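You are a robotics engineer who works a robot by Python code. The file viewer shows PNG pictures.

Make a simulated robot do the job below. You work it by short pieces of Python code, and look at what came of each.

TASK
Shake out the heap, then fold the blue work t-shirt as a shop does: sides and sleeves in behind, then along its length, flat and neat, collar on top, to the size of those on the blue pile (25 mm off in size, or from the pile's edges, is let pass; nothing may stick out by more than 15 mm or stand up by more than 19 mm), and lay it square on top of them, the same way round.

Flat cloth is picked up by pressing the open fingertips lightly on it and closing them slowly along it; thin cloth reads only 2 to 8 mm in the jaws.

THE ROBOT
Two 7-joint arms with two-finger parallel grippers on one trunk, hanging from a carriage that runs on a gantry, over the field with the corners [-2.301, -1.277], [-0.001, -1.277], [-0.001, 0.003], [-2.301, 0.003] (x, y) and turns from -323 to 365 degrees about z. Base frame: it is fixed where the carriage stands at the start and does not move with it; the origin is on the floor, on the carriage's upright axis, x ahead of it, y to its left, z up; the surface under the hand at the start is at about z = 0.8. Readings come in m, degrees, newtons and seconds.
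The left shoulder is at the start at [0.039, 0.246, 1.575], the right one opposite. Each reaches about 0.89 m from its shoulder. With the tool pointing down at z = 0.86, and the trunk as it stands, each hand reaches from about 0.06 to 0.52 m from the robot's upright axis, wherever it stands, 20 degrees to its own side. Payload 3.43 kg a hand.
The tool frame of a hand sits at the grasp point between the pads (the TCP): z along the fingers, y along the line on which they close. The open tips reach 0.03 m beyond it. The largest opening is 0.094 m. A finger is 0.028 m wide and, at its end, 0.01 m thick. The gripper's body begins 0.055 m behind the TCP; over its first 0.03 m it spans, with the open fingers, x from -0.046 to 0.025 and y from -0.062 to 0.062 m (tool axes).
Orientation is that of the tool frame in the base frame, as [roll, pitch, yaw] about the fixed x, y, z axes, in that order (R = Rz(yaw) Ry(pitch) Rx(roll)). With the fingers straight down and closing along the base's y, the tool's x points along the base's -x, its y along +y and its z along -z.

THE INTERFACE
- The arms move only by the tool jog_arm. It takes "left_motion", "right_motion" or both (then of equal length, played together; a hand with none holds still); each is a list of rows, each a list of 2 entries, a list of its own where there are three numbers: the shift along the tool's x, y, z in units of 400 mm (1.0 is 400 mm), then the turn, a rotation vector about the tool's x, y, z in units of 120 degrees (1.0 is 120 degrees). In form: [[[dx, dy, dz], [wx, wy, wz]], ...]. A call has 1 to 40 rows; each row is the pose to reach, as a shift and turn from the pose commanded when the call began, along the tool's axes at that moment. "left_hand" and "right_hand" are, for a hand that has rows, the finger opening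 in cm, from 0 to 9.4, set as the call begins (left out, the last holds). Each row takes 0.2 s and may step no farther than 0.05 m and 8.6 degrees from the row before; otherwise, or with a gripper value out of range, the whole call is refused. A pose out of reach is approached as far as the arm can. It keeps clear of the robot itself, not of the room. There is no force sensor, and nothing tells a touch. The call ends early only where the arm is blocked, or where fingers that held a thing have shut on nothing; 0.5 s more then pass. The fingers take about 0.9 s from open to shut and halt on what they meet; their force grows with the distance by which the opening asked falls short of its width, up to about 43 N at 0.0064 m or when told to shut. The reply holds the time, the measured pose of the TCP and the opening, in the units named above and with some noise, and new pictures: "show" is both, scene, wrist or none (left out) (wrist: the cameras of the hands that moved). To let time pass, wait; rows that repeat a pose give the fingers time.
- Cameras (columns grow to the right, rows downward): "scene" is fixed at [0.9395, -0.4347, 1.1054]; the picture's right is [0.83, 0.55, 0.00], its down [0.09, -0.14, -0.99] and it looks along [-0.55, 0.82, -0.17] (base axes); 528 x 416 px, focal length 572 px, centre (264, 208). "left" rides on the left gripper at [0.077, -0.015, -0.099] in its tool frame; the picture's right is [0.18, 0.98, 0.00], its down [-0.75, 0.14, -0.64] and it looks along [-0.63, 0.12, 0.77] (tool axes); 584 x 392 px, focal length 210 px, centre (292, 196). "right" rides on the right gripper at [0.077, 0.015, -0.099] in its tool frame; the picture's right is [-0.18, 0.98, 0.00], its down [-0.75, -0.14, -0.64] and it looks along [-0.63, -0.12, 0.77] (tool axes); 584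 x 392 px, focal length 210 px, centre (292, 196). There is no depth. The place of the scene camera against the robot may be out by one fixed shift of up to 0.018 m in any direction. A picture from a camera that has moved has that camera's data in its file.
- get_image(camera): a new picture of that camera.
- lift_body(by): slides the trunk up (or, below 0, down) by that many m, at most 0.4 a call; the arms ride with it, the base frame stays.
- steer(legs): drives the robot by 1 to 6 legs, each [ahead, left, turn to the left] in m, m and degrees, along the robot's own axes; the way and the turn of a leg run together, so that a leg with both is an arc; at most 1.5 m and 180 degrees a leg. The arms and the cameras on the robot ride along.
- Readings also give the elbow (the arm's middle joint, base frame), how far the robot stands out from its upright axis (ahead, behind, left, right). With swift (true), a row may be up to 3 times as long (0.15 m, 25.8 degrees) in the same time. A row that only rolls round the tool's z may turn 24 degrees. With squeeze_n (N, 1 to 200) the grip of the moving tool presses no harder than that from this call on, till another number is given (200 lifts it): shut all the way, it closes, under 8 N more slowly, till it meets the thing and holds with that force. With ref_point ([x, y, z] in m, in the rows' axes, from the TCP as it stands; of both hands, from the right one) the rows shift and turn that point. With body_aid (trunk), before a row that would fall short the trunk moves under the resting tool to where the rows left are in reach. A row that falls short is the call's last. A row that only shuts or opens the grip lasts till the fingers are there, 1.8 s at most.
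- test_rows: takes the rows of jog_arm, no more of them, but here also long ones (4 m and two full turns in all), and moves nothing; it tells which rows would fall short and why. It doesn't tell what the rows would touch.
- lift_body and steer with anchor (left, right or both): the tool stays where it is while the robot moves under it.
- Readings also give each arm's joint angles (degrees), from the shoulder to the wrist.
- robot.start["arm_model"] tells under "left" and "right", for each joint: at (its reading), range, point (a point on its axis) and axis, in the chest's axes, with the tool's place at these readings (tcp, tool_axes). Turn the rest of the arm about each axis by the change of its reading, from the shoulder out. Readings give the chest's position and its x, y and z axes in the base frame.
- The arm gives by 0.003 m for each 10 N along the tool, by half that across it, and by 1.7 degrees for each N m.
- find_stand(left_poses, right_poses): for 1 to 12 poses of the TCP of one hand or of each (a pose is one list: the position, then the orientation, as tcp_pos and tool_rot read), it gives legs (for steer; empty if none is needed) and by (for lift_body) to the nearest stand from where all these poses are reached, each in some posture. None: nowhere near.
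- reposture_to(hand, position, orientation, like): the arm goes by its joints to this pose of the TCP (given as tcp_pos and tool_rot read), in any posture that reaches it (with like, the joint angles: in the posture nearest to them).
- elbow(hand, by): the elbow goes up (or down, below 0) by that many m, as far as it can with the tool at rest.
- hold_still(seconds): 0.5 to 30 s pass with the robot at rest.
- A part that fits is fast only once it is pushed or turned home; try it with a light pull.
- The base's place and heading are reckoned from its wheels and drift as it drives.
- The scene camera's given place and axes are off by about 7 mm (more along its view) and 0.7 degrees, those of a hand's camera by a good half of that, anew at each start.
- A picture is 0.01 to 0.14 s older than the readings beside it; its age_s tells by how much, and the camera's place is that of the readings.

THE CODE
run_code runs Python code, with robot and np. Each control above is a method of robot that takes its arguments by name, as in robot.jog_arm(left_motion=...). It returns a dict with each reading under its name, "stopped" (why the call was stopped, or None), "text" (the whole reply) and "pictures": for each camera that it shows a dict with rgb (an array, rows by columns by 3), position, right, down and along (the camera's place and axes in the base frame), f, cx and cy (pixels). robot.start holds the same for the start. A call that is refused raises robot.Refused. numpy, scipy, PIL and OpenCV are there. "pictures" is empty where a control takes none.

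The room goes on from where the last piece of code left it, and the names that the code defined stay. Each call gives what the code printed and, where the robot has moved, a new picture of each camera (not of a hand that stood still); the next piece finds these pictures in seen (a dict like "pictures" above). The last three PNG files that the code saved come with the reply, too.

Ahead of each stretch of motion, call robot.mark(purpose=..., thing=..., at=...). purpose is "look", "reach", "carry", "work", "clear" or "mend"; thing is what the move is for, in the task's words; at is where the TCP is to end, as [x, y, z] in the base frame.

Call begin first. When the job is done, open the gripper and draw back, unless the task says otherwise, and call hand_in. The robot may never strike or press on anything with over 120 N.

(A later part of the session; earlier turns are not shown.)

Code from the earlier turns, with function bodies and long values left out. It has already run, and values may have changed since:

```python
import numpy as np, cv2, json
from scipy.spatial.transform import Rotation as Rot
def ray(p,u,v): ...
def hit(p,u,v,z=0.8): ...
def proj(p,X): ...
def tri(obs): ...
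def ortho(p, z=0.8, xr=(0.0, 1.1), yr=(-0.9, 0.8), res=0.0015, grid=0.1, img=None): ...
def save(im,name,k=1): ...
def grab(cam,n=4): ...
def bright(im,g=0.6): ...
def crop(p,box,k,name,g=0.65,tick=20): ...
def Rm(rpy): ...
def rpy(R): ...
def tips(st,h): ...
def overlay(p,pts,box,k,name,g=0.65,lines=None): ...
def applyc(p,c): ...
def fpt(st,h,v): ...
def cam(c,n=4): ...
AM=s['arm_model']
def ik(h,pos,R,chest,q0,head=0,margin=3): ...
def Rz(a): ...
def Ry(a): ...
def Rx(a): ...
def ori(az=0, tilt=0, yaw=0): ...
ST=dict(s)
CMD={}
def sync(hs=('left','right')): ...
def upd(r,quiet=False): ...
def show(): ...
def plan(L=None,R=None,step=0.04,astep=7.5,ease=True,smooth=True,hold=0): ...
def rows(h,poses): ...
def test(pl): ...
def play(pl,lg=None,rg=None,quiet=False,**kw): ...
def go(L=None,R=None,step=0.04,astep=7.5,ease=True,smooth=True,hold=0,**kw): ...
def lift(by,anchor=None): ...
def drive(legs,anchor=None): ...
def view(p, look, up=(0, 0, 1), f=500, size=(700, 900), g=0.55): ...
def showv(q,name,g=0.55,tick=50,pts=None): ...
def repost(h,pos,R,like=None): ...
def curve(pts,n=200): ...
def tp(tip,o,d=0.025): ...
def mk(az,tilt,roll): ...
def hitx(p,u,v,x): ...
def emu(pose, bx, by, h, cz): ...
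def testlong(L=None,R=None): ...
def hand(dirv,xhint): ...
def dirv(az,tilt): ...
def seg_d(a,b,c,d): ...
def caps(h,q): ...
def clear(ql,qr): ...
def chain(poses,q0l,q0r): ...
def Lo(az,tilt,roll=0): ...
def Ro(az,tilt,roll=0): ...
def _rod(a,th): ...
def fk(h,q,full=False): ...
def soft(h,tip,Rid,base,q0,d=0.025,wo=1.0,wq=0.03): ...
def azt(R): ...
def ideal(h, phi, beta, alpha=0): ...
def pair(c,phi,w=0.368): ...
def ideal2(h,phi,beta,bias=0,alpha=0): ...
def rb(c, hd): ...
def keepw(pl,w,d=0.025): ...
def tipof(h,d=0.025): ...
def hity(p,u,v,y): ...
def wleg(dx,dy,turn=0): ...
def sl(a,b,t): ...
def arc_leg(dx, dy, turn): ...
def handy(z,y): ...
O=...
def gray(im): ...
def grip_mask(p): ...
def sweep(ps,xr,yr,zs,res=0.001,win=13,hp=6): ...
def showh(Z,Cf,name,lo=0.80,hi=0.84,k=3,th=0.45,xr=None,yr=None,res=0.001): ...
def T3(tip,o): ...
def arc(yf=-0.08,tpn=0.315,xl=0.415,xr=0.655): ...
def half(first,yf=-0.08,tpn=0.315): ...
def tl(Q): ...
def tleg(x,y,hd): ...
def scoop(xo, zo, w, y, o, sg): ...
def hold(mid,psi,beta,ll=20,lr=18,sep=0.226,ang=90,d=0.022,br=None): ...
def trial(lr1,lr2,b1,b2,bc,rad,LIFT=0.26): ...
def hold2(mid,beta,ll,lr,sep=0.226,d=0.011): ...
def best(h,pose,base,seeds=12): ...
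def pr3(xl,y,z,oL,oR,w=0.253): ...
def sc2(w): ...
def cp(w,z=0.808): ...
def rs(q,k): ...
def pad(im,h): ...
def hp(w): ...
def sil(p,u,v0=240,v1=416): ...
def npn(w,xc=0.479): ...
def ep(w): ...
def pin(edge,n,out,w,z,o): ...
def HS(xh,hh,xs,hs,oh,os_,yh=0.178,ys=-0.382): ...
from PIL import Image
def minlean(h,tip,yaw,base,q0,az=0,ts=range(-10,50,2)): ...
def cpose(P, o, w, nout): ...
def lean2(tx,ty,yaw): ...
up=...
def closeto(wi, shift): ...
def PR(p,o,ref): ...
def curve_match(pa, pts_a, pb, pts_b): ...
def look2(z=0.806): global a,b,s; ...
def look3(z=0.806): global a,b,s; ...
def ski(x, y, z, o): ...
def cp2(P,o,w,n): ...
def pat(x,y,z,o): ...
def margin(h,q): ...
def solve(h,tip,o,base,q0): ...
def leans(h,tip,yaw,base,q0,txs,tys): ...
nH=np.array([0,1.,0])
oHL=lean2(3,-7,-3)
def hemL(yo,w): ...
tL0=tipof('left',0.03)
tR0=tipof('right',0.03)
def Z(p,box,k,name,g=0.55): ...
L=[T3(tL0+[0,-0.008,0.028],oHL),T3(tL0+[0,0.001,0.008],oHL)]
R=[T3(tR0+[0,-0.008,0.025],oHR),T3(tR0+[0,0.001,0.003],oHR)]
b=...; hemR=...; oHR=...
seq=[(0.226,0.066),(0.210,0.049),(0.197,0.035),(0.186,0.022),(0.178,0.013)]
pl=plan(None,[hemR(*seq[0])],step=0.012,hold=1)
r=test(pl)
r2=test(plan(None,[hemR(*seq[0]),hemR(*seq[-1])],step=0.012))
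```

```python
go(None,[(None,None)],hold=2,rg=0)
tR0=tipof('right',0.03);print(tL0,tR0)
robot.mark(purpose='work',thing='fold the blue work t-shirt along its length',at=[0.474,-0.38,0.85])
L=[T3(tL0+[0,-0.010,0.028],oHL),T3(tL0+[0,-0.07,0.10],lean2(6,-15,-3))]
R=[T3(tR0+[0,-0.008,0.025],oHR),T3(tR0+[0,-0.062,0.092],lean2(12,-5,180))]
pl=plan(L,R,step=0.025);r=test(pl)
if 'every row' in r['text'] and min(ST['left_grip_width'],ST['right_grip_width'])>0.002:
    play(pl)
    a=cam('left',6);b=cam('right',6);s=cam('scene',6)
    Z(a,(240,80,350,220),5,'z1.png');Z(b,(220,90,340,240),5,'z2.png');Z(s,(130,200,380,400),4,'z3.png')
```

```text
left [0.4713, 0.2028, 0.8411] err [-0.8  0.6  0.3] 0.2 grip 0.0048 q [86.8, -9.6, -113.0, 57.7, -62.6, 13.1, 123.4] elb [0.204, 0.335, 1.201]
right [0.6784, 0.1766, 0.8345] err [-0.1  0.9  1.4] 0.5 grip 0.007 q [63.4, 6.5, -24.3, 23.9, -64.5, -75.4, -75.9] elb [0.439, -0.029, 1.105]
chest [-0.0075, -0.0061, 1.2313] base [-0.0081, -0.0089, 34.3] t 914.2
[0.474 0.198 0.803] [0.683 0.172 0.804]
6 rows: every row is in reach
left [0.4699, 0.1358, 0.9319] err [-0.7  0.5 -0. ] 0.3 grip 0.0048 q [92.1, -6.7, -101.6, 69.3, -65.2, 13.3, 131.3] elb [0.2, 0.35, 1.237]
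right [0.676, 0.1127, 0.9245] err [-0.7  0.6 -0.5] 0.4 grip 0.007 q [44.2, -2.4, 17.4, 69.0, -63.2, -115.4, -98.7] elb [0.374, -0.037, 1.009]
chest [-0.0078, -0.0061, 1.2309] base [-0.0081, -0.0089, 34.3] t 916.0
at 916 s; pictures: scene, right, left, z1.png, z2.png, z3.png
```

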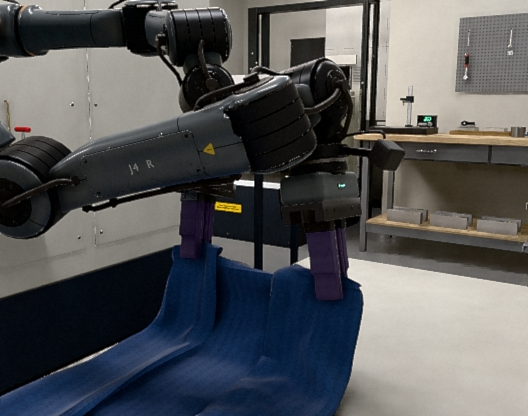

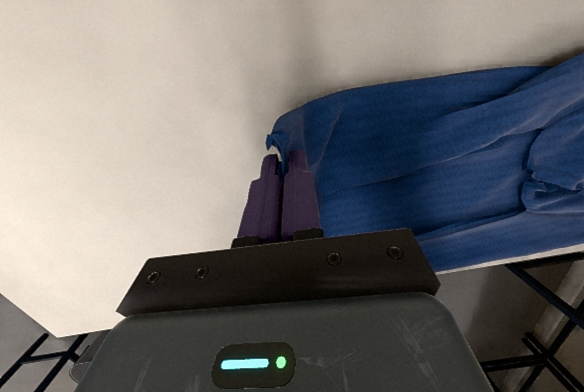

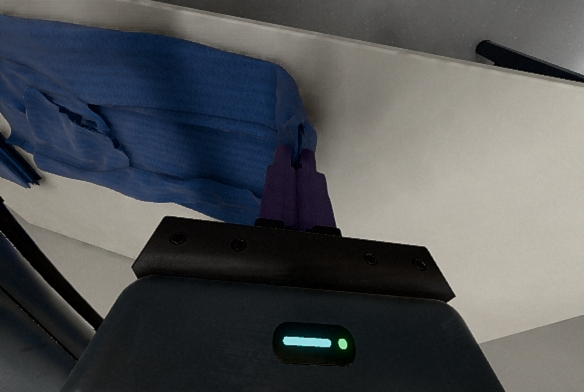

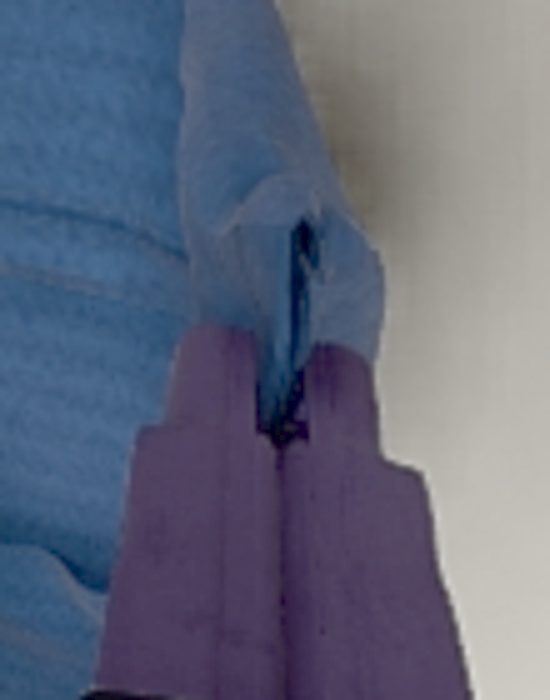

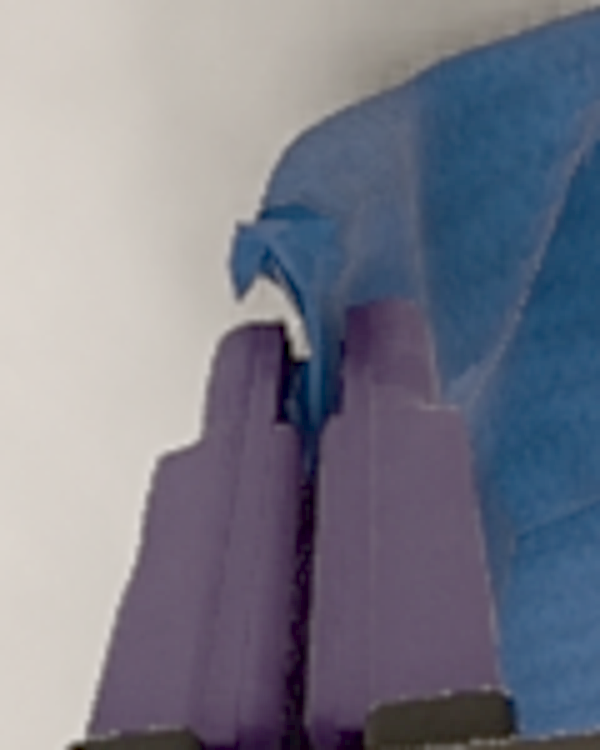

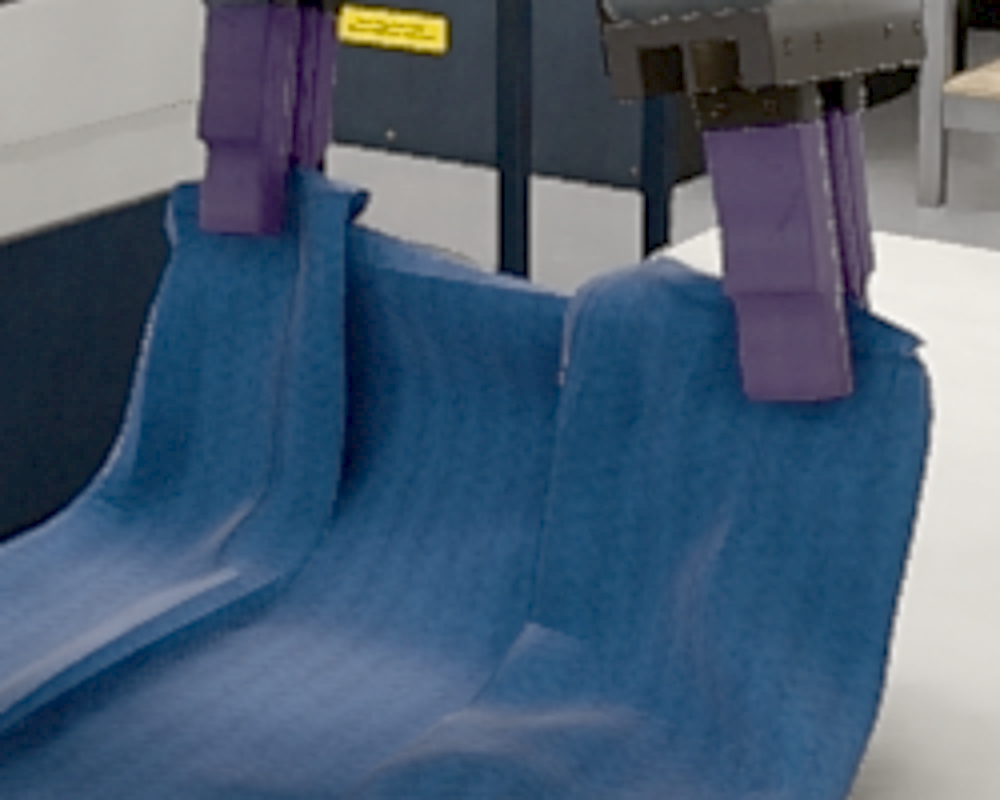

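```python
def jac(h,q):
    p,R,pts,axs=fk(h,q,True)
    return np.vstack([np.cross(axs,p-pts).T,axs.T])
def manifold(h,q,sg,n=200,d=2.0):
    q=np.array(q,float);p0,R0=fk(h,q);out=[q.copy()];prev=None
    for i in range(n):
        J=jac(h,q);v=np.linalg.svd(J)[2][-1]
        if prev is None: v=v*np.sign(v[2])*sg
        else: v=v*np.sign(v@prev)
        prev=v;q=q+v*d
        for _ in range(2):
            p,R=fk(h,q);e=np.r_[p0-p,Rot.from_matrix(R0@R.T).as_rotvec()]
            q=q+np.degrees(np.linalg.pinv(jac(h,q))@e)
        out.append(q.copy())
    return np.array(out)
qR=np.array(ST['right_joint angles']);qL=np.array(ST['left_joint angles'])
hd=ST['robot x, y, heading'][2];ch=np.array(ST['chest position'])
for sg in(-1,1):
    M=manifold('right',qR,sg,n=130 if sg<0 else 60)
    for q in M[::10]:
        print(sg,q.round(0),(Rz(hd)@fk('right',q,True)[2][3]+ch).round(3),round(clear(qL,q),3))
```

```text
-1 [  44.   -2.   17.   69.  -63. -115.  -99.] [ 0.374 -0.038  1.009] 0.057
-1 [  41.   -0.   11.   73.  -49. -112. -109.] [ 0.371 -0.053  0.997] 0.059
-1 [  39.    2.    5.   76.  -34. -111. -120.] [ 0.37  -0.066  0.989] 0.057
-1 [  38.    5.   -1.   78.  -18. -110. -131.] [ 0.372 -0.079  0.984] 0.052
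-1 [  38.    7.   -7.   79.   -3. -109. -142.] [ 0.376 -0.089  0.984] 0.046
-1 [  38.   10.  -13.   78.   13. -109. -152.] [ 0.383 -0.097  0.987] 0.036
-1 [  40.   12.  -19.   77.   28. -110. -163.] [ 0.393 -0.102  0.994] 0.028
-1 [  42.   13.  -25.   74.   43. -112. -174.] [ 0.403 -0.103  1.004] 0.021
-1 [  46.   15.  -32.   71.   58. -114. -184.] [ 0.415 -0.102  1.018] 0.016
-1 [  49.   16.  -40.   66.   72. -118. -194.] [ 0.427 -0.098  1.034] 0.015
-1 [  54.   17.  -49.   61.   84. -124. -203.] [ 0.439 -0.094  1.054] 0.018
-1 [  59.   18.  -59.   55.   94. -133. -209.] [ 0.451 -0.091  1.075] 0.027
-1 [  64.   19.  -72.   50.  102. -144. -212.] [ 0.46  -0.087  1.096] 0.038
-1 [  69.   20.  -85.   45.  108. -156. -213.] [ 0.467 -0.083  1.116] 0.05
1 [  44.   -2.   17.   69.  -63. -115.  -99.] [ 0.374 -0.038  1.009] 0.057
1 [  48.   -5.   25.   64.  -77. -120.  -89.] [ 0.378 -0.022  1.024] 0.052
1 [  52.   -7.   33.   58.  -89. -127.  -81.] [ 0.382 -0.006  1.042] 0.044
1 [  56.  -10.   44.   52.  -98. -138.  -76.] [0.384 0.01  1.061] 0.034
1 [  61.  -13.   57.   47. -105. -149.  -74.] [0.385 0.023 1.081] 0.025
1 [  65.  -14.   70.   43. -111. -162.  -74.] [0.388 0.032 1.099] 0.017
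1 [  69.  -15.   83.   38. -115. -174.  -75.] [0.393 0.036 1.115] 0.012
at 916 s; pictures: none, as the robot has not moved
```

```python
def W(h,q):
    p,R=fk(h,q);return Rz(hd)@p+ch,Rz(hd)@R
def tipq(h,q):
    p,R=W(h,q);return p+R[:,2]*0.03
tip=tipq('right',qR);print(tip,tipof('right',0.03))
for tx,ty in[(12,-5),(20,5),(25,10),(30,15),(35,20)]:
    o=lean2(tx,ty,180)
    qa,e,an=ik('right',*T3(tip,o),ch,qR,hd)
    M=manifold('right',qa,-1,n=130)
    print('lean',tx,ty,round(e,1))
    for q in M[::13]:
        print('  ',q.round(0),(Rz(hd)@fk('right',q,True)[2][3]+ch).round(3),round(clear(qL,q),3))
qo,e,an=ik('right',*T3(tip,lean2(12,-5,180)),ch,np.array([97,19,-120,59,-74,8,-15.]),hd);print(qo.round(0),e)
for t in np.linspace(0,1,11):
    q=qR+(qo-qR)*t;p,R=W('right',q);print(round(t,1),(tipq('right',q)-tip).round(3),R[:,2].round(2))
```

```text
[0.682 0.108 0.896] [0.683 0.11  0.896]
lean 12 -5 0.0
   [  41.    0.   10.   74.  -47. -112. -111.] [ 0.371 -0.055  0.995] 0.059
   [  38.    4.    2.   77.  -27. -110. -125.] [ 0.37  -0.073  0.986] 0.056
   [  38.    7.   -5.   79.   -7. -109. -139.] [ 0.375 -0.088  0.983] 0.047
   [  38.   10.  -13.   79.   13. -109. -153.] [ 0.383 -0.098  0.987] 0.036
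   [  40.   12.  -21.   76.   33. -110. -166.] [ 0.396 -0.104  0.996] 0.025
   [  44.   15.  -30.   72.   52. -113. -180.] [ 0.41  -0.104  1.012] 0.017
   [  49.   16.  -39.   67.   71. -117. -193.] [ 0.426 -0.1    1.032] 0.014
   [  55.   18.  -51.   60.   87. -126. -204.] [ 0.442 -0.094  1.058] 0.019
   [  62.   19.  -66.   53.   99. -138. -211.] [ 0.456 -0.09   1.086] 0.032
   [  68.   20.  -83.   46.  107. -153. -213.] [ 0.466 -0.085  1.113] 0.047
   [  74.   19. -101.   41.  114. -169. -212.] [ 0.471 -0.076  1.135] 0.063
lean 20 5 0.0
   [  37.   -2.   18.   82.  -68. -105.  -97.] [ 0.35  -0.058  0.977] 0.064
   [  33.    1.   12.   86.  -48. -102. -111.] [ 0.344 -0.077  0.964] 0.064
   [  31.    3.    5.   89.  -28. -101. -125.] [ 0.34  -0.093  0.956] 0.064
   [  29.    6.   -1.   90.   -8. -100. -140.] [ 0.342 -0.106  0.953] 0.052
   [  30.    8.   -7.   90.   13. -100. -154.] [ 0.349 -0.115  0.955] 0.033
   [  32.   11.  -14.   88.   33. -101. -168.] [ 0.361 -0.119  0.962] 0.016
   [  35.   13.  -21.   85.   53. -103. -183.] [ 0.376 -0.119  0.974] 0.003
   [  39.   15.  -28.   80.   73. -106. -196.] [ 0.395 -0.116  0.991] -0.003
   [  45.   18.  -38.   75.   91. -112. -208.] [ 0.417 -0.117  1.014] 0.0
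   [  52.   22.  -52.   69.  104. -124. -213.] [ 0.442 -0.124  1.046] 0.011
   [  60.   26.  -70.   65.  113. -138. -213.] [ 0.463 -0.129  1.08 ] 0.024
lean 25 10 0.0
   [ 32.   1.  15.  88. -68. -97. -94.] [ 0.343 -0.084  0.96 ] 0.057
   [  29.    2.   10.   91.  -48.  -95. -109.] [ 0.332 -0.097  0.949] 0.057
   [  26.    4.    6.   94.  -28.  -95. -125.] [ 0.325 -0.108  0.942] 0.057
   [  25.    5.    1.   95.   -8.  -94. -140.] [ 0.324 -0.117  0.939] 0.052
   [  25.    7.   -5.   95.   13.  -94. -155.] [ 0.328 -0.122  0.94 ] 0.032
   [  27.    8.  -10.   93.   33.  -95. -170.] [ 0.337 -0.122  0.945] 0.013
   [  30.   10.  -15.   91.   53.  -96. -185.] [ 0.35  -0.118  0.954] -0.003
   [  33.   10.  -20.   87.   72.  -97. -201.] [ 0.365 -0.111  0.967] -0.013
   [  38.   12.  -26.   81.   91. -100. -215.] [ 0.384 -0.105  0.985] -0.014
   [  44.   17.  -38.   76.  107. -110. -222.] [ 0.414 -0.117  1.011] -0.006
   [  51.   24.  -55.   72.  116. -124. -219.] [ 0.444 -0.136  1.044] 0.003
lean 30 15 0.0
   [ 27.   7.   9.  93. -62. -87. -93.] [ 0.338 -0.124  0.946] 0.051
   [ 31.  11.   6.  90. -79. -84. -74.] [ 0.362 -0.131  0.96 ] 0.051
   [ 34.  19.  -5.  88. -86. -76. -57.] [ 0.396 -0.162  0.983] 0.051
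   [ 39.  30. -20.  89. -83. -64. -46.] [ 0.429 -0.2    1.019] 0.051
   [ 47.  39. -38.  90. -78. -53. -37.] [ 0.457 -0.228  1.063] 0.051
   [ 58.  45. -57.  91. -72. -44. -30.] [ 0.477 -0.242  1.11 ] 0.051
   [ 71.  48. -76.  93. -66. -37. -23.] [ 0.491 -0.245  1.157] 0.051
   [ 84.  48. -95.  94. -60. -30. -17.] [ 0.499 -0.24   1.202] 0.051
   [  97.   46. -114.   95.  -52.  -24.  -10.] [ 0.502 -0.225  1.249] 0.051
   [ 108.   40. -133.   96.  -44.  -19.   -2.] [ 0.497 -0.199  1.297] 0.051
   [ 117.   30. -150.   98.  -33.  -13.    7.] [ 0.484 -0.159  1.343] 0.051
lean 35 20 0.0
   [ 22.  13.   3.  99. -52. -78. -95.] [ 0.333 -0.167  0.936] 0.047
   [ 25.  20.  -3.  97. -64. -73. -76.] [ 0.366 -0.191  0.957] 0.047
   [ 31.  31. -16.  96. -69. -65. -59.] [ 0.404 -0.224  0.993] 0.047
   [ 39.  41. -32.  96. -67. -56. -46.] [ 0.438 -0.251  1.039] 0.047
   [ 50.  48. -51.  97. -63. -49. -37.] [ 0.463 -0.266  1.088] 0.047
   [ 63.  51. -70.  98. -59. -43. -29.] [ 0.48  -0.269  1.135] 0.047
   [ 77.  52. -89.  98. -54. -37. -22.] [ 0.491 -0.264  1.18 ] 0.047
   [  91.   50. -108.   99.  -48.  -33.  -15.] [ 0.498 -0.251  1.226] 0.047
   [ 104.   45. -127.  100.  -41.  -28.   -7.] [ 0.499 -0.228  1.273] 0.047
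   [ 114.   36. -145.  101.  -32.  -23.    2.] [ 0.492 -0.19   1.322] 0.047
   [ 121.   25. -161.  102.  -21.  -19.   13.] [ 0.473 -0.136  1.364] 0.047
[  99.   25. -119.   66.  -72.    5.  -14.] 0.00044460028078712496
0.0 [0. 0. 0.] [ 0.2  -0.08 -0.98]
0.1 [0.02  0.079 0.066] [ 0.41  0.05 -0.91]
0.2 [0.016 0.15  0.118] [ 0.53  0.19 -0.83]
0.3 [-0.004  0.207  0.149] [ 0.57  0.32 -0.75]
0.4 [-0.03   0.246  0.155] [ 0.56  0.41 -0.72]
0.5 [-0.051  0.263  0.139] [ 0.52  0.44 -0.73]
0.6 [-0.062  0.255  0.108] [ 0.47  0.42 -0.78]
0.7 [-0.058  0.222  0.071] [ 0.41  0.35 -0.84]
0.8 [-0.043  0.166  0.036] [ 0.36  0.22 -0.91]
0.9 [-0.021  0.09   0.011] [ 0.29  0.07 -0.95]
1.0 [ 0. -0.  0.] [ 0.21 -0.09 -0.97]
at 916 s; pictures: none, as the robot has not moved
```

```python
def swing(tip,o,ch_,hd_):
    qa,e,an=ik('right',*T3(tip,o),ch_,np.array([45,5,0,60,-60,-85,-85.]),hd_)
    if e>1: return 'unreach'
    res=[]
    for sg in(-1,1):
        M=manifold('right',qa,sg,n=150)
        k=np.where((M[:,2]<-110)&(np.abs(M[:,5])<60))[0]
        if len(k): res.append((qa.round(0).tolist(),round(np.abs(M[:k[0],4]).max()),M[k[0]].round(0).tolist()))
    return res
for dz in(0,0.08,0.16,0.22):
    for tx,ty in[(12,0),(20,10),(25,15),(30,20)]:
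        print(dz,tx,ty,swing(tip,lean2(tx,ty,180),ch+[0,0,dz],hd))
print(ST['trunk travel left (down, up)'])
```

```text
0 12 0 []
0 20 10 []
0 25 15 []
0 30 20 [([27.0, 8.0, 11.0, 93.0, -72.0, -81.0, -85.0], 80, [93.0, 50.0, -110.0, 97.0, -48.0, -25.0, -15.0])]
0.08 12 0 [([39.0, 6.0, 8.0, 63.0, -68.0, -96.0, -88.0], 89, [87.0, 29.0, -110.0, 64.0, -65.0, -4.0, -19.0])]
0.08 20 10 [([31.0, 12.0, 2.0, 77.0, -66.0, -81.0, -85.0], 77, [87.0, 40.0, -111.0, 80.0, -52.0, -15.0, -16.0])]
0.08 25 15 [([25.0, 17.0, -2.0, 84.0, -57.0, -73.0, -87.0], 65, [85.0, 44.0, -111.0, 86.0, -46.0, -22.0, -18.0])]
0.08 30 20 [([21.0, 21.0, -7.0, 89.0, -47.0, -65.0, -90.0], 53, [83.0, 48.0, -110.0, 91.0, -38.0, -28.0, -21.0])]
0.16 12 0 [([38.0, 14.0, -11.0, 56.0, -53.0, -77.0, -90.0], 69, [78.0, 25.0, -110.0, 54.0, -58.0, -5.0, -24.0])]
0.16 20 10 [([28.0, 19.0, -13.0, 70.0, -46.0, -66.0, -91.0], 57, [77.0, 36.0, -111.0, 71.0, -44.0, -16.0, -21.0])]
0.16 25 15 [([23.0, 22.0, -15.0, 76.0, -38.0, -60.0, -94.0], 46, [75.0, 40.0, -110.0, 77.0, -36.0, -23.0, -23.0])]
0.16 30 20 [([19.0, 25.0, -17.0, 81.0, -30.0, -54.0, -97.0], 35, [74.0, 43.0, -111.0, 81.0, -27.0, -27.0, -26.0])]
0.22 12 0 [([39.0, 15.0, -20.0, 46.0, -41.0, -66.0, -97.0], 59, [70.0, 19.0, -110.0, 40.0, -53.0, -4.0, -29.0])]
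0.22 20 10 [([28.0, 20.0, -21.0, 62.0, -35.0, -57.0, -97.0], 45, [70.0, 31.0, -111.0, 61.0, -38.0, -15.0, -25.0])]
0.22 25 15 [([24.0, 22.0, -22.0, 67.0, -28.0, -52.0, -99.0], 36, [69.0, 35.0, -111.0, 67.0, -30.0, -21.0, -27.0])]
0.22 30 20 [([19.0, 24.0, -23.0, 71.0, -20.0, -46.0, -102.0], 25, [66.0, 38.0, -111.0, 71.0, -20.0, -25.0, -30.0])]
[-0.384, 0.397]
at 916 s; pictures: none, as the robot has not moved
```

```python
robot.mark(purpose='mend',thing='right elbow out of the way of the hem',at=[0.665,0.10,0.92])
tR=tipof('right',0.03)
o0=CMD['right'][1]
R=[T3(tR,lean2(12+24*k/4,-5+27*k/4,180)) for k in range(1,5)]
pl=plan(None,R,step=0.025,astep=7);r=test(pl)
if 'every row' in r['text']:
    play(pl)
    qR=np.array(ST['right_joint angles']);ch=np.array(ST['chest position'])
    for sg in(-1,1):
        M=manifold('right',qR,sg,n=110)
        for q in M[::11]: print(sg,q.round(0),(Rz(hd)@fk('right',q,True)[2][3]+ch).round(3))
```

```text
6 rows: every row is in reach
left [0.4697, 0.1359, 0.9317] err [-0.9  0.6 -0.2] 0.3 grip 0.0048 q [92.1, -6.7, -101.6, 69.3, -65.2, 13.2, 131.3] elb [0.2, 0.35, 1.237]
right [0.6658, 0.1004, 0.9185] err [-0.4  0.2 -0.3] 0.4 grip 0.0068 q [22.2, 17.7, -0.2, 98.6, -55.8, -74.1, -86.5] elb [0.347, -0.186, 0.944]
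chest [-0.0078, -0.0062, 1.2311] base [-0.0081, -0.0089, 34.3] t 918.5
-1 [ 22.  18.  -0.  99. -56. -74. -86.] [ 0.347 -0.187  0.944]
-1 [ 26.  26.  -8.  97. -63. -69. -71.] [ 0.378 -0.214  0.968]
-1 [ 31.  35. -20.  97. -65. -62. -57.] [ 0.41  -0.241  1.003]
-1 [ 39.  43. -34.  97. -63. -55. -47.] [ 0.438 -0.262  1.044]
-1 [ 49.  48. -50.  98. -60. -49. -39.] [ 0.459 -0.273  1.086]
-1 [ 60.  52. -66.  98. -57. -44. -32.] [ 0.475 -0.276  1.125]
-1 [ 72.  53. -82.  99. -53. -40. -26.] [ 0.486 -0.274  1.163]
-1 [ 84.  53. -99. 100. -48. -36. -20.] [ 0.494 -0.266  1.201]
-1 [  95.   50. -115.  100.  -43.  -32.  -13.] [ 0.498 -0.251  1.239]
-1 [ 106.   45. -131.  101.  -37.  -28.   -6.] [ 0.498 -0.228  1.28 ]
-1 [ 114.   37. -146.  102.  -30.  -25.    2.] [ 0.492 -0.194  1.322]
1 [ 22.  18.  -0.  99. -56. -74. -86.] [ 0.347 -0.187  0.944]
1 [  20.   12.    4.  100.  -44.  -77. -103.] [ 0.321 -0.168  0.93 ]
1 [  18.    8.    5.  102.  -30.  -79. -119.] [ 0.301 -0.154  0.922]
1 [  17.    5.    4.  103.  -14.  -80. -134.] [ 0.287 -0.142  0.917]
1 [  16.    3.    3.  103.    1.  -80. -150.] [ 0.277 -0.13   0.915]
1 [  17.    0.    2.  102.   17.  -80. -165.] [ 0.272 -0.115  0.917]
1 [  19.   -3.    1.  101.   32.  -79. -180.] [ 0.268 -0.096  0.92 ]
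1 [  21.   -7.    3.  100.   46.  -77. -197.] [ 0.266 -0.071  0.928]
1 [  24.  -13.    7.   98.   57.  -73. -213.] [ 0.26  -0.036  0.942]
1 [  29.  -21.   15.   97.   64.  -68. -229.] [0.251 0.006 0.965]
1 [  35.  -29.   27.   97.   65.  -61. -242.] [0.241 0.05  0.999]
at 919 s; pictures: scene, right
```

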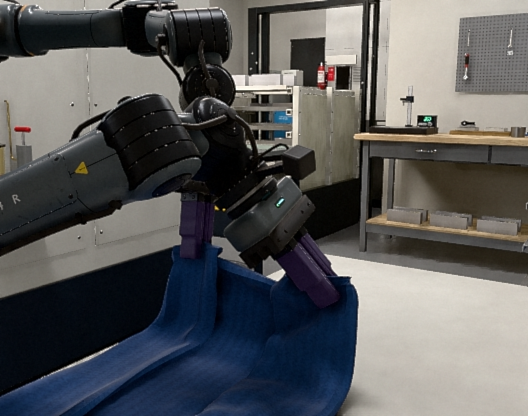

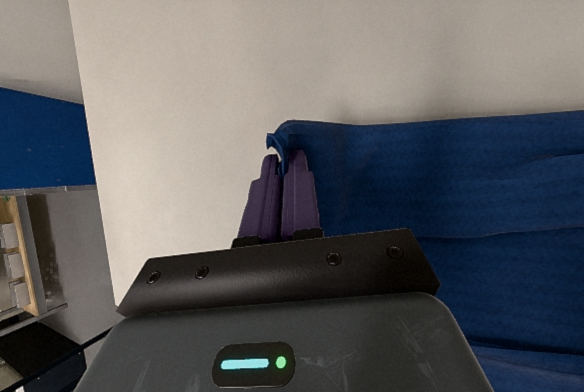

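```python
r=robot.elbow(hand='right',by=0.07);upd(r,True);print(r['text'][:300]);show()
e=np.linalg.norm(np.array(ST['right_tcp_pos'])-CMD['right'][0])
if e<0.005 and ST['right_elbow'][1]<-0.22 and not r.get('stopped'):
    r=robot.elbow(hand='right',by=0.21);upd(r,True);print(r['text'][:300]);show()
sync(['right'])
```

```text
clock: 919.9
left_tcp_pos: [0.4694, 0.136, 0.9315]
left_tool_rot: [-165.3, 6.3, 177.8]
left_grip_width: 0.0048
left_joint angles: [92.1, -6.7, -101.6, 69.3, -65.2, 13.2, 131.3]
left_elbow: [0.2, 0.35, 1.237]
right_tcp_pos: [0.6655, 0.0997, 0.9178]
right_tool_rot: [-158.0, -33.9, -6.7]
right_grip_wid
left [0.4694, 0.136, 0.9315] err [-1.2  0.7 -0.4] 0.3 grip 0.0048 q [92.1, -6.7, -101.6, 69.3, -65.2, 13.2, 131.3] elb [0.2, 0.35, 1.237]
right [0.6655, 0.0997, 0.9178] err [-0.7 -0.5 -1. ] 0.1 grip 0.0068 q [33.0, 37.6, -24.2, 97.4, -64.2, -59.0, -54.2] elb [0.42, -0.25, 1.015]
chest [-0.008, -0.0061, 1.2308] base [-0.0082, -0.0089, 34.3] t 919.9
clock: 922.4
left_tcp_pos: [0.4695, 0.1357, 0.9317]
left_tool_rot: [-165.3, 6.3, 177.8]
left_grip_width: 0.0048
left_joint angles: [92.1, -6.7, -101.5, 69.4, -65.2, 13.2, 131.3]
left_elbow: [0.2, 0.35, 1.237]
right_tcp_pos: [0.6658, 0.1, 0.9183]
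right_tool_rot: [-157.9, -33.8, -6.8]
right_grip_width
left [0.4695, 0.1357, 0.9317] err [-1.1  0.4 -0.2] 0.3 grip 0.0048 q [92.1, -6.7, -101.5, 69.4, -65.2, 13.2, 131.3] elb [0.2, 0.35, 1.237]
right [0.6658, 0.1, 0.9183] err [-0.4 -0.2 -0.5] 0.2 grip 0.0068 q [91.5, 51.5, -110.0, 100.3, -44.3, -33.0, -16.0] elb [0.497, -0.257, 1.226]
chest [-0.0079, -0.0062, 1.2308] base [-0.0082, -0.0089, 34.3] t 922.4
at 922 s; pictures: scene
```

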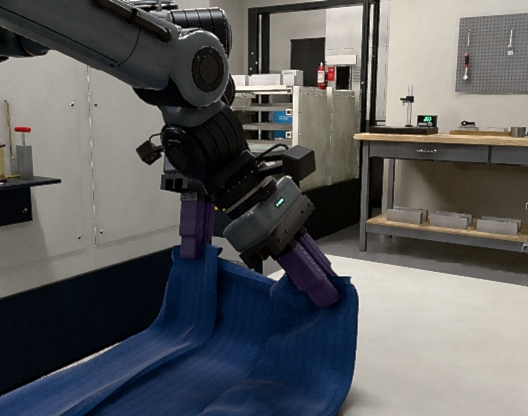

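```python
def tips(y,z,f=0.0,dx=0.0):
    # left tip at (y,z); the right pinch lies 27 mm deeper in the cloth: lower while hanging (f=0), behind when laid (f=1)
    a_=f*np.pi/2
    return np.array([0.474+dx,y,z]),np.array([0.683+dx,y+0.027*np.sin(a_),z-0.027*np.cos(a_)])
K=[((0.035,0.99),(10,-22),(20,12)),((-0.065,1.075),(15,-30),(15,15))]
L=[];R=[]
for (y,z),ll,lr in K:
    l,r_=tips(y,z);L.append(T3(l,lean2(*ll,-3)));R.append(T3(r_,lean2(*lr,180)))
pl=plan(L,R,step=0.03,astep=7);r=test(pl)
qL=np.array(ST['left_joint angles']);qR=np.array(ST['right_joint angles'])
b0=(-0.008,-0.009,34.3,1.231)
P=[(L[0],R[0],b0),(L[1],R[1],b0)]
for t in(0.33,0.66,1):
    P.append((L[1],R[1],(-0.008,-0.009-0.35*t,34.3-6.3*t,1.231)))
b1=(-0.008,-0.36,28,1.231)
K2=[((-0.16,1.04),(12,-15),(12,20)),((-0.26,0.95),(12,-15),(12,20))]
for (y,z),ll,lr in K2:
    l,r_=tips(y,z,0,0.003);P.append((T3(l,lean2(*ll,-3)),T3(r_,lean2(*lr,180)),b1))
l,r_=tips(-0.375,0.83,1,0.005);P.append((T3(l,lean2(12,-15,-3)),T3(r_,lean2(12,10,180)),b1))
chain(P,qL,qR)
```

```text
10 rows: every row is in reach
L [ 96.  -9. -92.  75. -66.  13. 141.] 0 0 [0.21 0.33 1.26] | R [ 103.   56. -106.   97.  -67.  -10.  -16.] 0 0 [ 0.49 -0.29  1.27] | clr 0.077
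L [100. -16. -83.  74. -64.  12. 149.] 0 0 [0.21 0.29 1.29] | R [ 112.   71. -101.   99.  -79.    3.  -27.] 0 0 [ 0.45 -0.37  1.28] | clr 0.109
L [ 98.   2. -83.  84. -66.  14. 143.] 0 0 [0.19 0.27 1.28] | R [ 108.   50. -100.   89.  -75.    2.  -18.] 0 0 [ 0.48 -0.39  1.3 ] | clr 0.109
L [ 98.  17. -84.  86. -68.  20. 133.] 0 0 [0.15 0.22 1.28] | R [ 106.   28. -101.   69.  -73.    5.  -17.] 0 0 [ 0.48 -0.39  1.31] | clr 0.109
L [100.  28. -87.  81. -71.  27. 119.] 0 0 [0.12 0.14 1.28] | R [ 106.   -5. -123.   31.  -64.   29.  -17.] 0 0 [ 0.4  -0.35  1.31] | clr 0.109
L [102.  14. -91.  85. -74.  13. 134.] 0 0 [0.18 0.08 1.3 ] | R [ 108.   22. -116.   66.  -56.   17.  -12.] 0 0 [ 0.47 -0.5   1.32] | clr 0.108
L [ 93.   2. -94.  84. -67.   3. 142.] 0 0 [0.22 0.02 1.25] | R [ 103.   38. -119.   80.  -48.    8.  -15.] 0 0 [ 0.48 -0.59  1.28] | clr 0.108
L [  82.  -16. -103.   67.  -58.   -4.  141.] 0 0 [ 0.25 -0.08  1.18] | R [  98.   40. -126.   80.  -47.    3.  -20.] 0 0 [ 0.48 -0.6   1.25] | clr 0.096
at 922 s; pictures: scene
```

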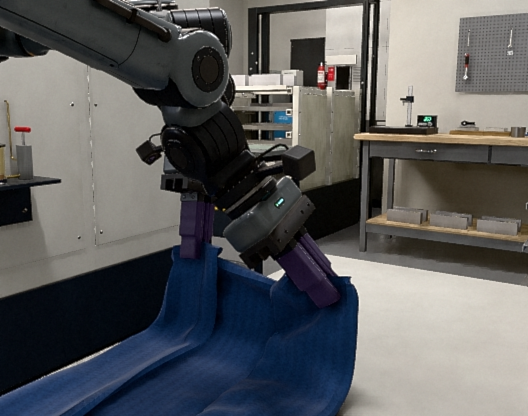

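```python
robot.mark(purpose='work',thing='fold the blue work t-shirt along its length',at=[0.474,-0.38,0.85])
play(pl);look3()
O(a,'o1.png',xr=(0.38,0.80),yr=(-0.55,0.1),res=0.0007,z=0.81)
```

```text
left [0.4658, -0.0503, 1.0997] err [-1.4  0.1 -0.6] 0.1 grip 0.0048 q [99.8, -16.6, -83.0, 73.9, -63.9, 11.4, 148.7] elb [0.214, 0.291, 1.288]
right [0.675, -0.0724, 1.0764] err [-0.5  0.1  0.3] 0.2 grip 0.0066 q [115.1, 71.3, -104.4, 99.4, -78.1, 2.9, -26.8] elb [0.446, -0.371, 1.282]
chest [-0.0078, -0.0061, 1.231] base [-0.0081, -0.0089, 34.3] t 924.8
at 926 s; pictures: scene, right, left, w.png, c3.png, o1.png
```

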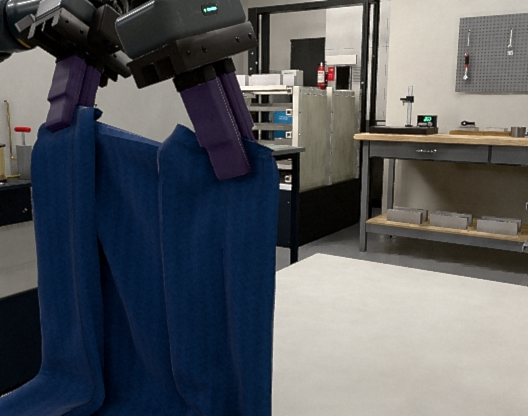

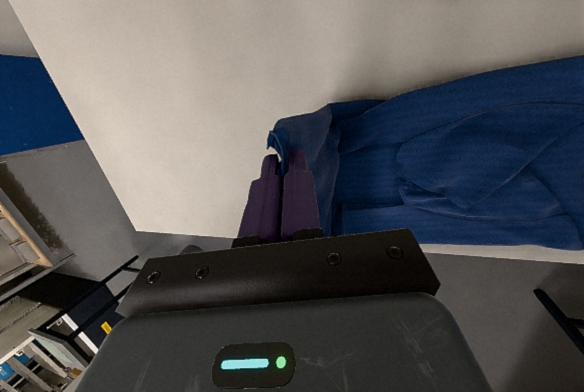

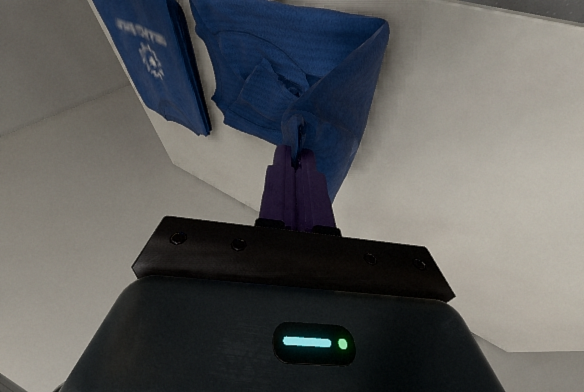

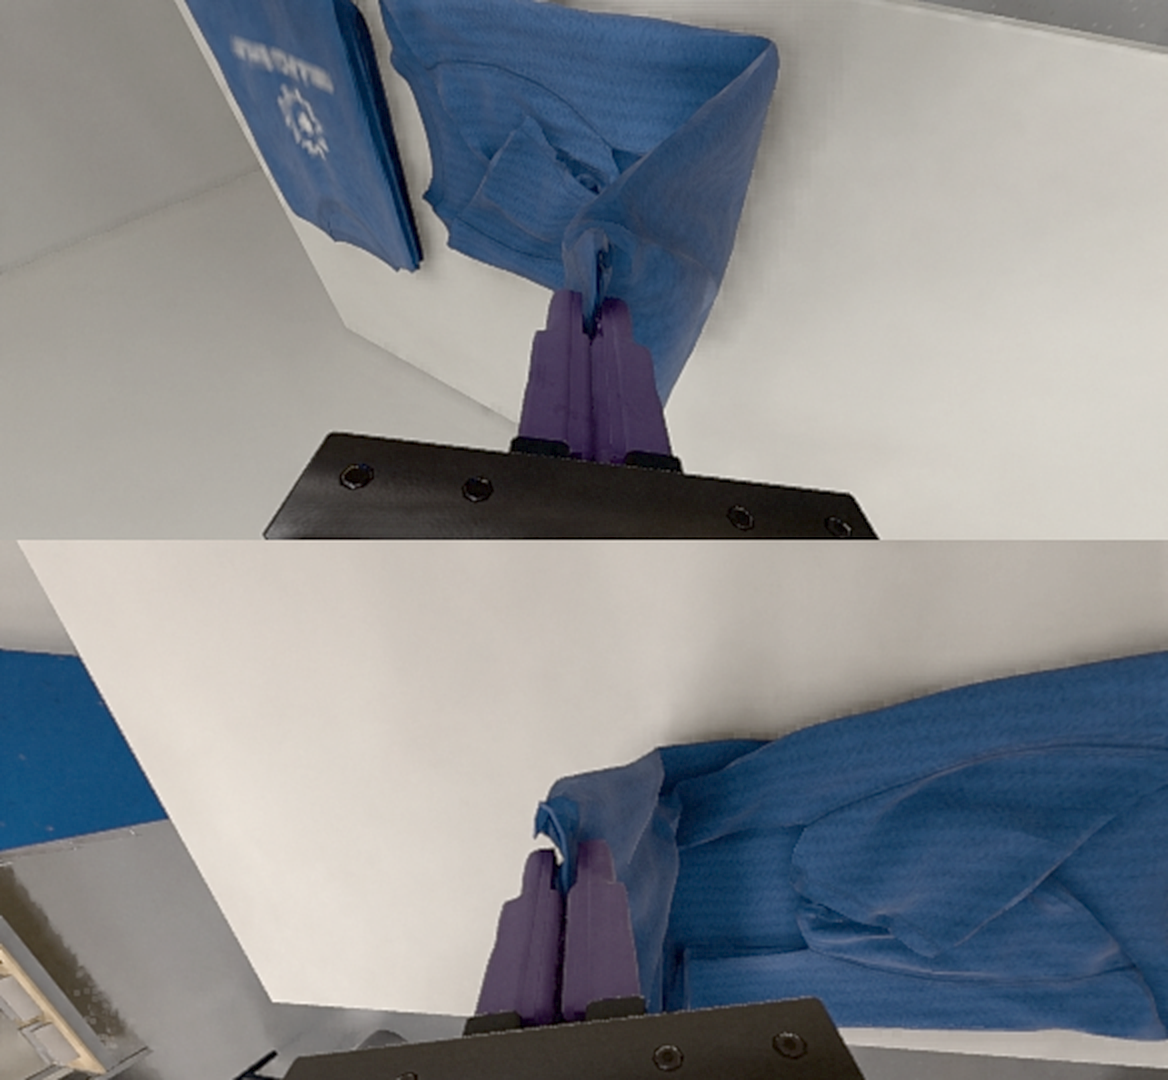

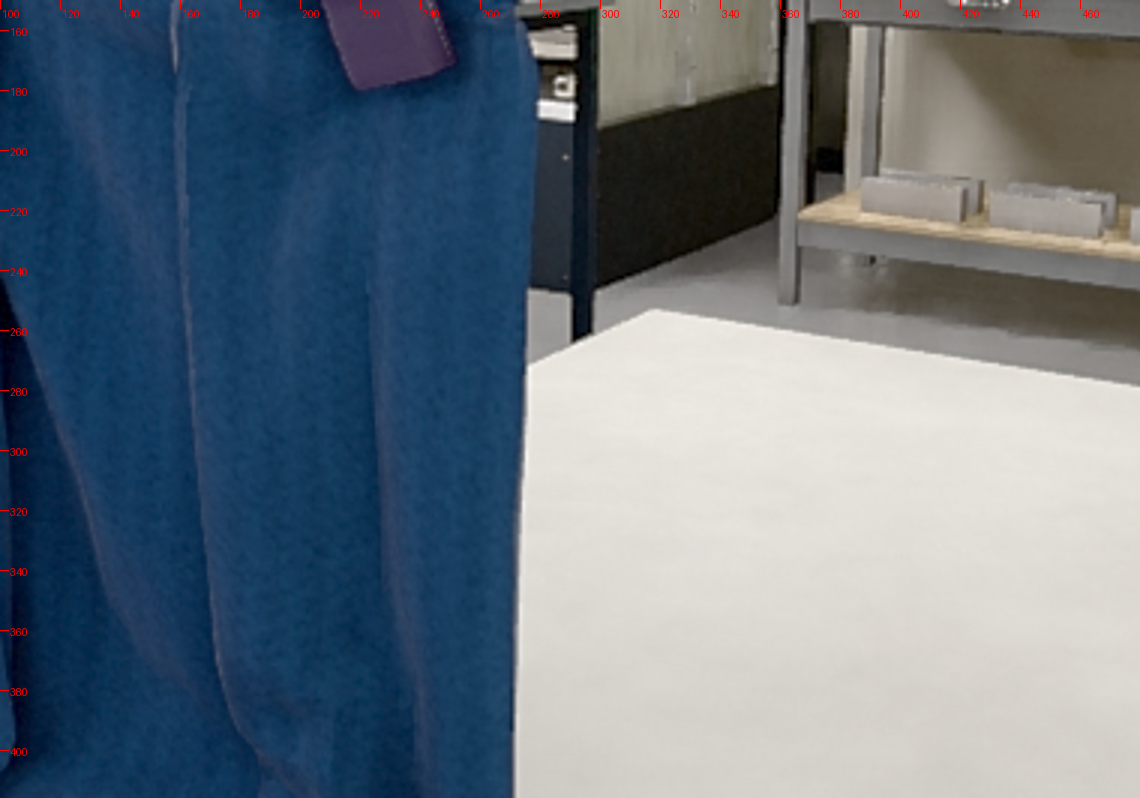

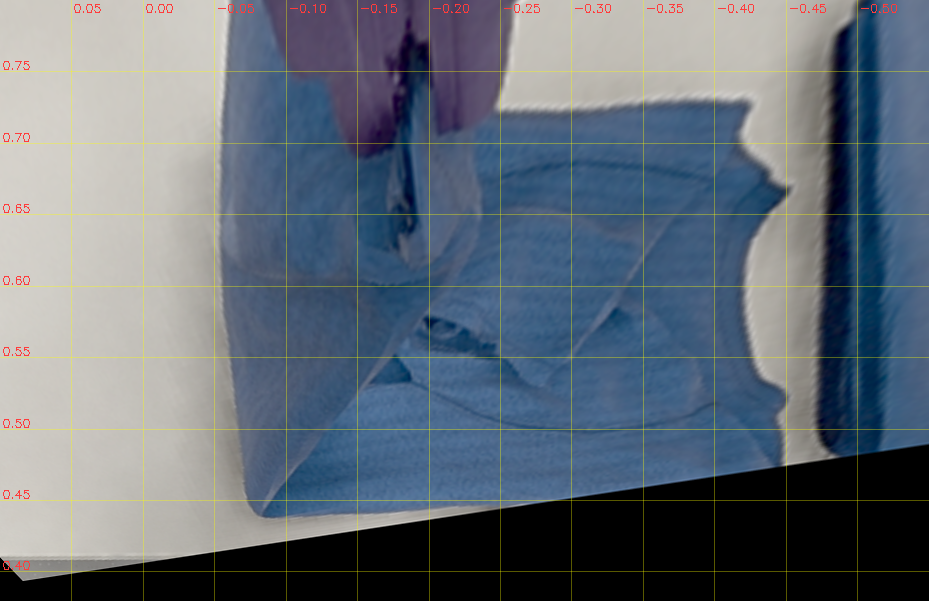

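```python
pL=CMD['left'][0].copy();pR=CMD['right'][0].copy()
lg=tleg(-0.010,-0.29,27);print(lg)
r=drive([lg],anchor='both');print(r.get('stopped'),r['text'][-300:])
print(np.array(ST['left_tcp_pos'])-pL,np.array(ST['right_tcp_pos'])-pR)
look3()
```

```text
[-0.1450352765759486, -0.241024005425385, -7.299999999999997]
left [0.4653, -0.0491, 1.1003] err [0. 0. 0.] 0.0 grip 0.0048 q [97.9, 25.0, -84.3, 87.1, -69.5, 21.8, 129.0] elb [0.142, 0.197, 1.279]
right [0.674, -0.0713, 1.0764] err [0. 0. 0.] 0.0 grip 0.0066 q [104.8, 12.9, -103.6, 52.8, -71.2, 9.4, -20.1] elb [0.451, -0.379, 1.311]
chest [-0.0095, -0.2876, 1.2316] base [-0.0101, -0.2898, 27.5] t 932.1
None .4, -20.1]
right_elbow: [0.451, -0.379, 1.311]
trunk travel left (down, up): [-0.385, 0.396]
robot x, y, heading: [-0.0101, -0.2898, 27.5]
stands out: [0.75, 0.09, 0.43, 0.37]
chest position: [-0.0095, -0.2876, 1.2316]
chest axes: [[0.8889, 0.458, 0.0], [-0.458, 0.8889, 0.0001], [0.0, -0.0001, 1.0]]
[-0.002  0.001 -0.   ] [-0.001  0.001  0.   ]
at 933 s; pictures: scene, w.png, c3.png
```

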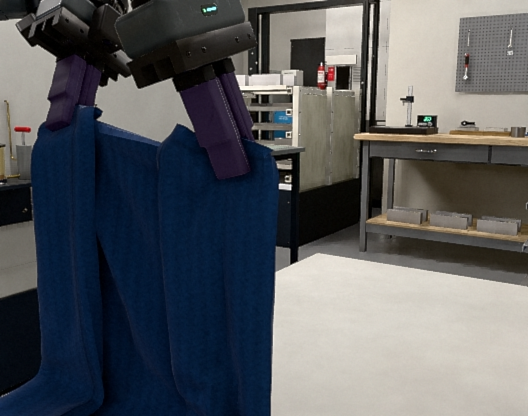

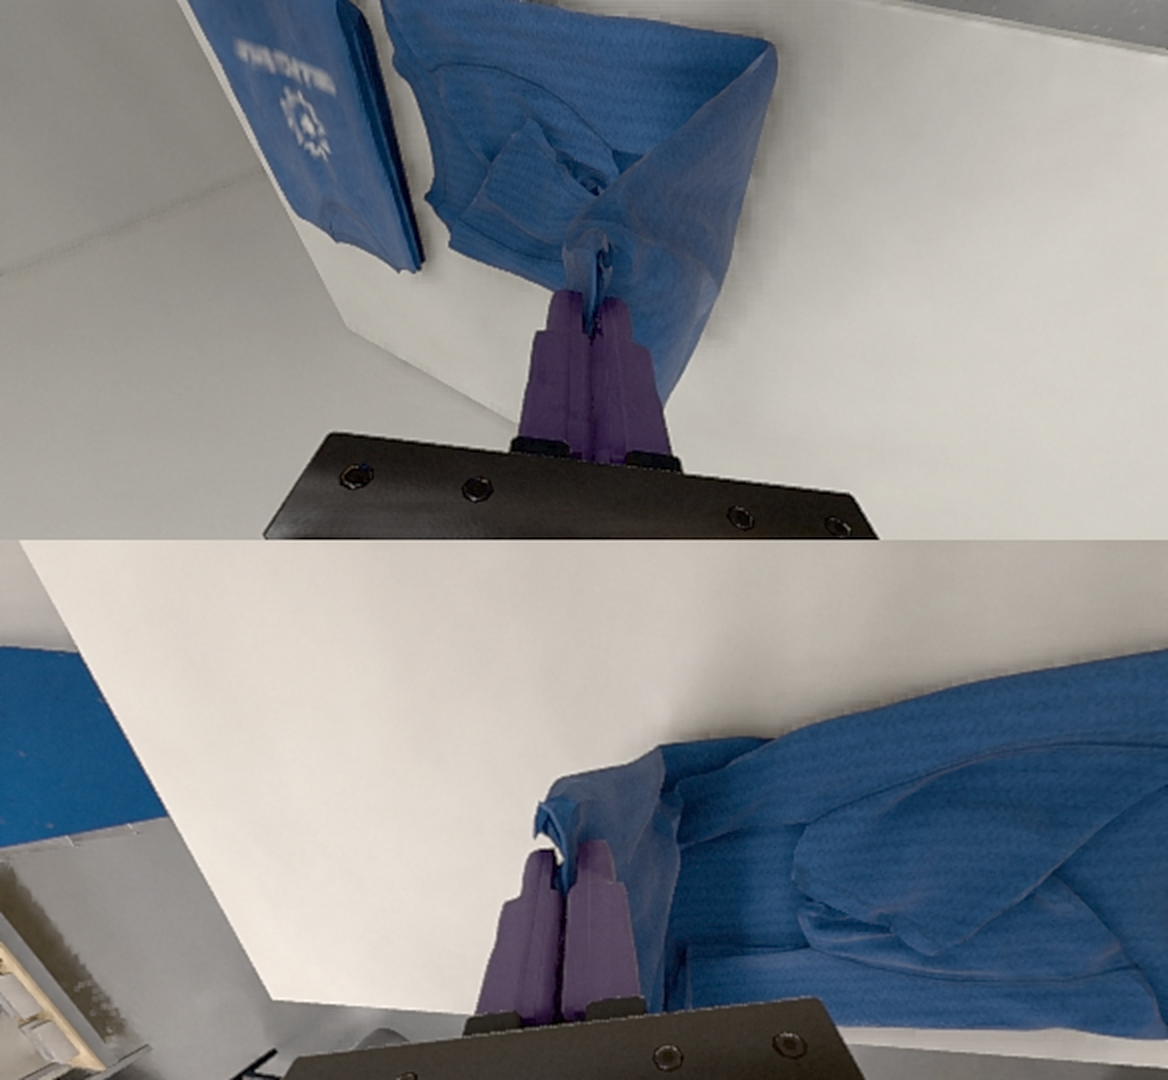

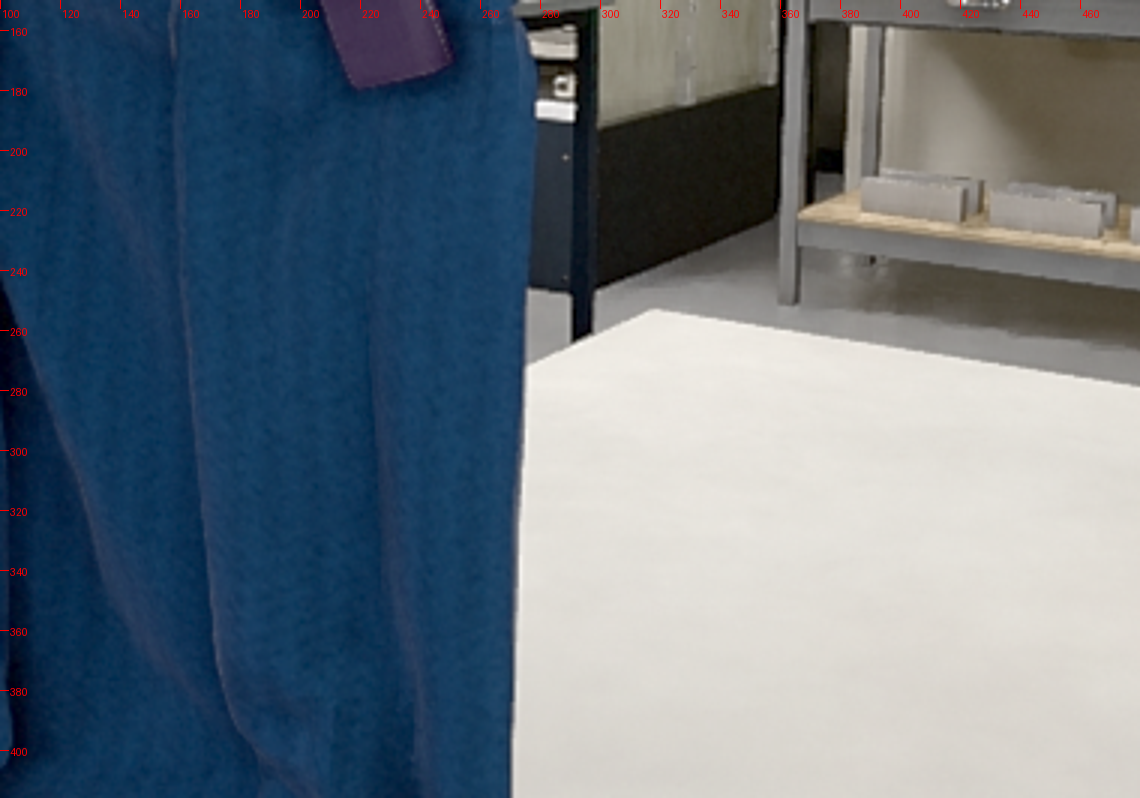

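```python
def mk(K):
    L=[];R=[]
    for (y,z,f,dx),ll,lr in K:
        l,r_=tips(y,z,f,dx);L.append(T3(l,lean2(*ll,-3)));R.append(T3(r_,lean2(*lr,180)))
    return L,R
L,R=mk([((-0.115,1.090,0,0.001),(13,-24),(13,17)),((-0.175,1.055,0.1,0.002),(12,-20),(12,20)),((-0.235,0.995,0.25,0.003),(12,-18),(10,20))])
pl=plan(L,R,step=0.025,astep=7);r=test(pl)
if 'every row' in r['text']:
    play(pl);look3()
    O(a,'o1.png',xr=(0.38,0.80),yr=(-0.55,0.1),res=0.0007,z=0.81)
    O(b,'o2.png',xr=(0.38,0.80),yr=(-0.55,0.1),res=0.0007,z=0.81)
```

```text
10 rows: every row is in reach
left [0.4717, -0.2269, 1.0236] err [ 0.6 -1.   0.6] 0.4 grip 0.0048 q [97.9, -1.3, -92.6, 83.2, -67.0, 7.2, 147.2] elb [0.229, 0.068, 1.277]
right [0.6811, -0.2336, 0.9986] err [0.  1.2 0.7] 0.2 grip 0.0066 q [100.2, 43.4, -104.6, 80.2, -61.8, 8.1, -23.1] elb [0.47, -0.555, 1.272]
chest [-0.0094, -0.2877, 1.2319] base [-0.0101, -0.2899, 27.5] t 935.7
at 936 s; pictures: scene, right, left, c3.png, o1.png, o2.png
```

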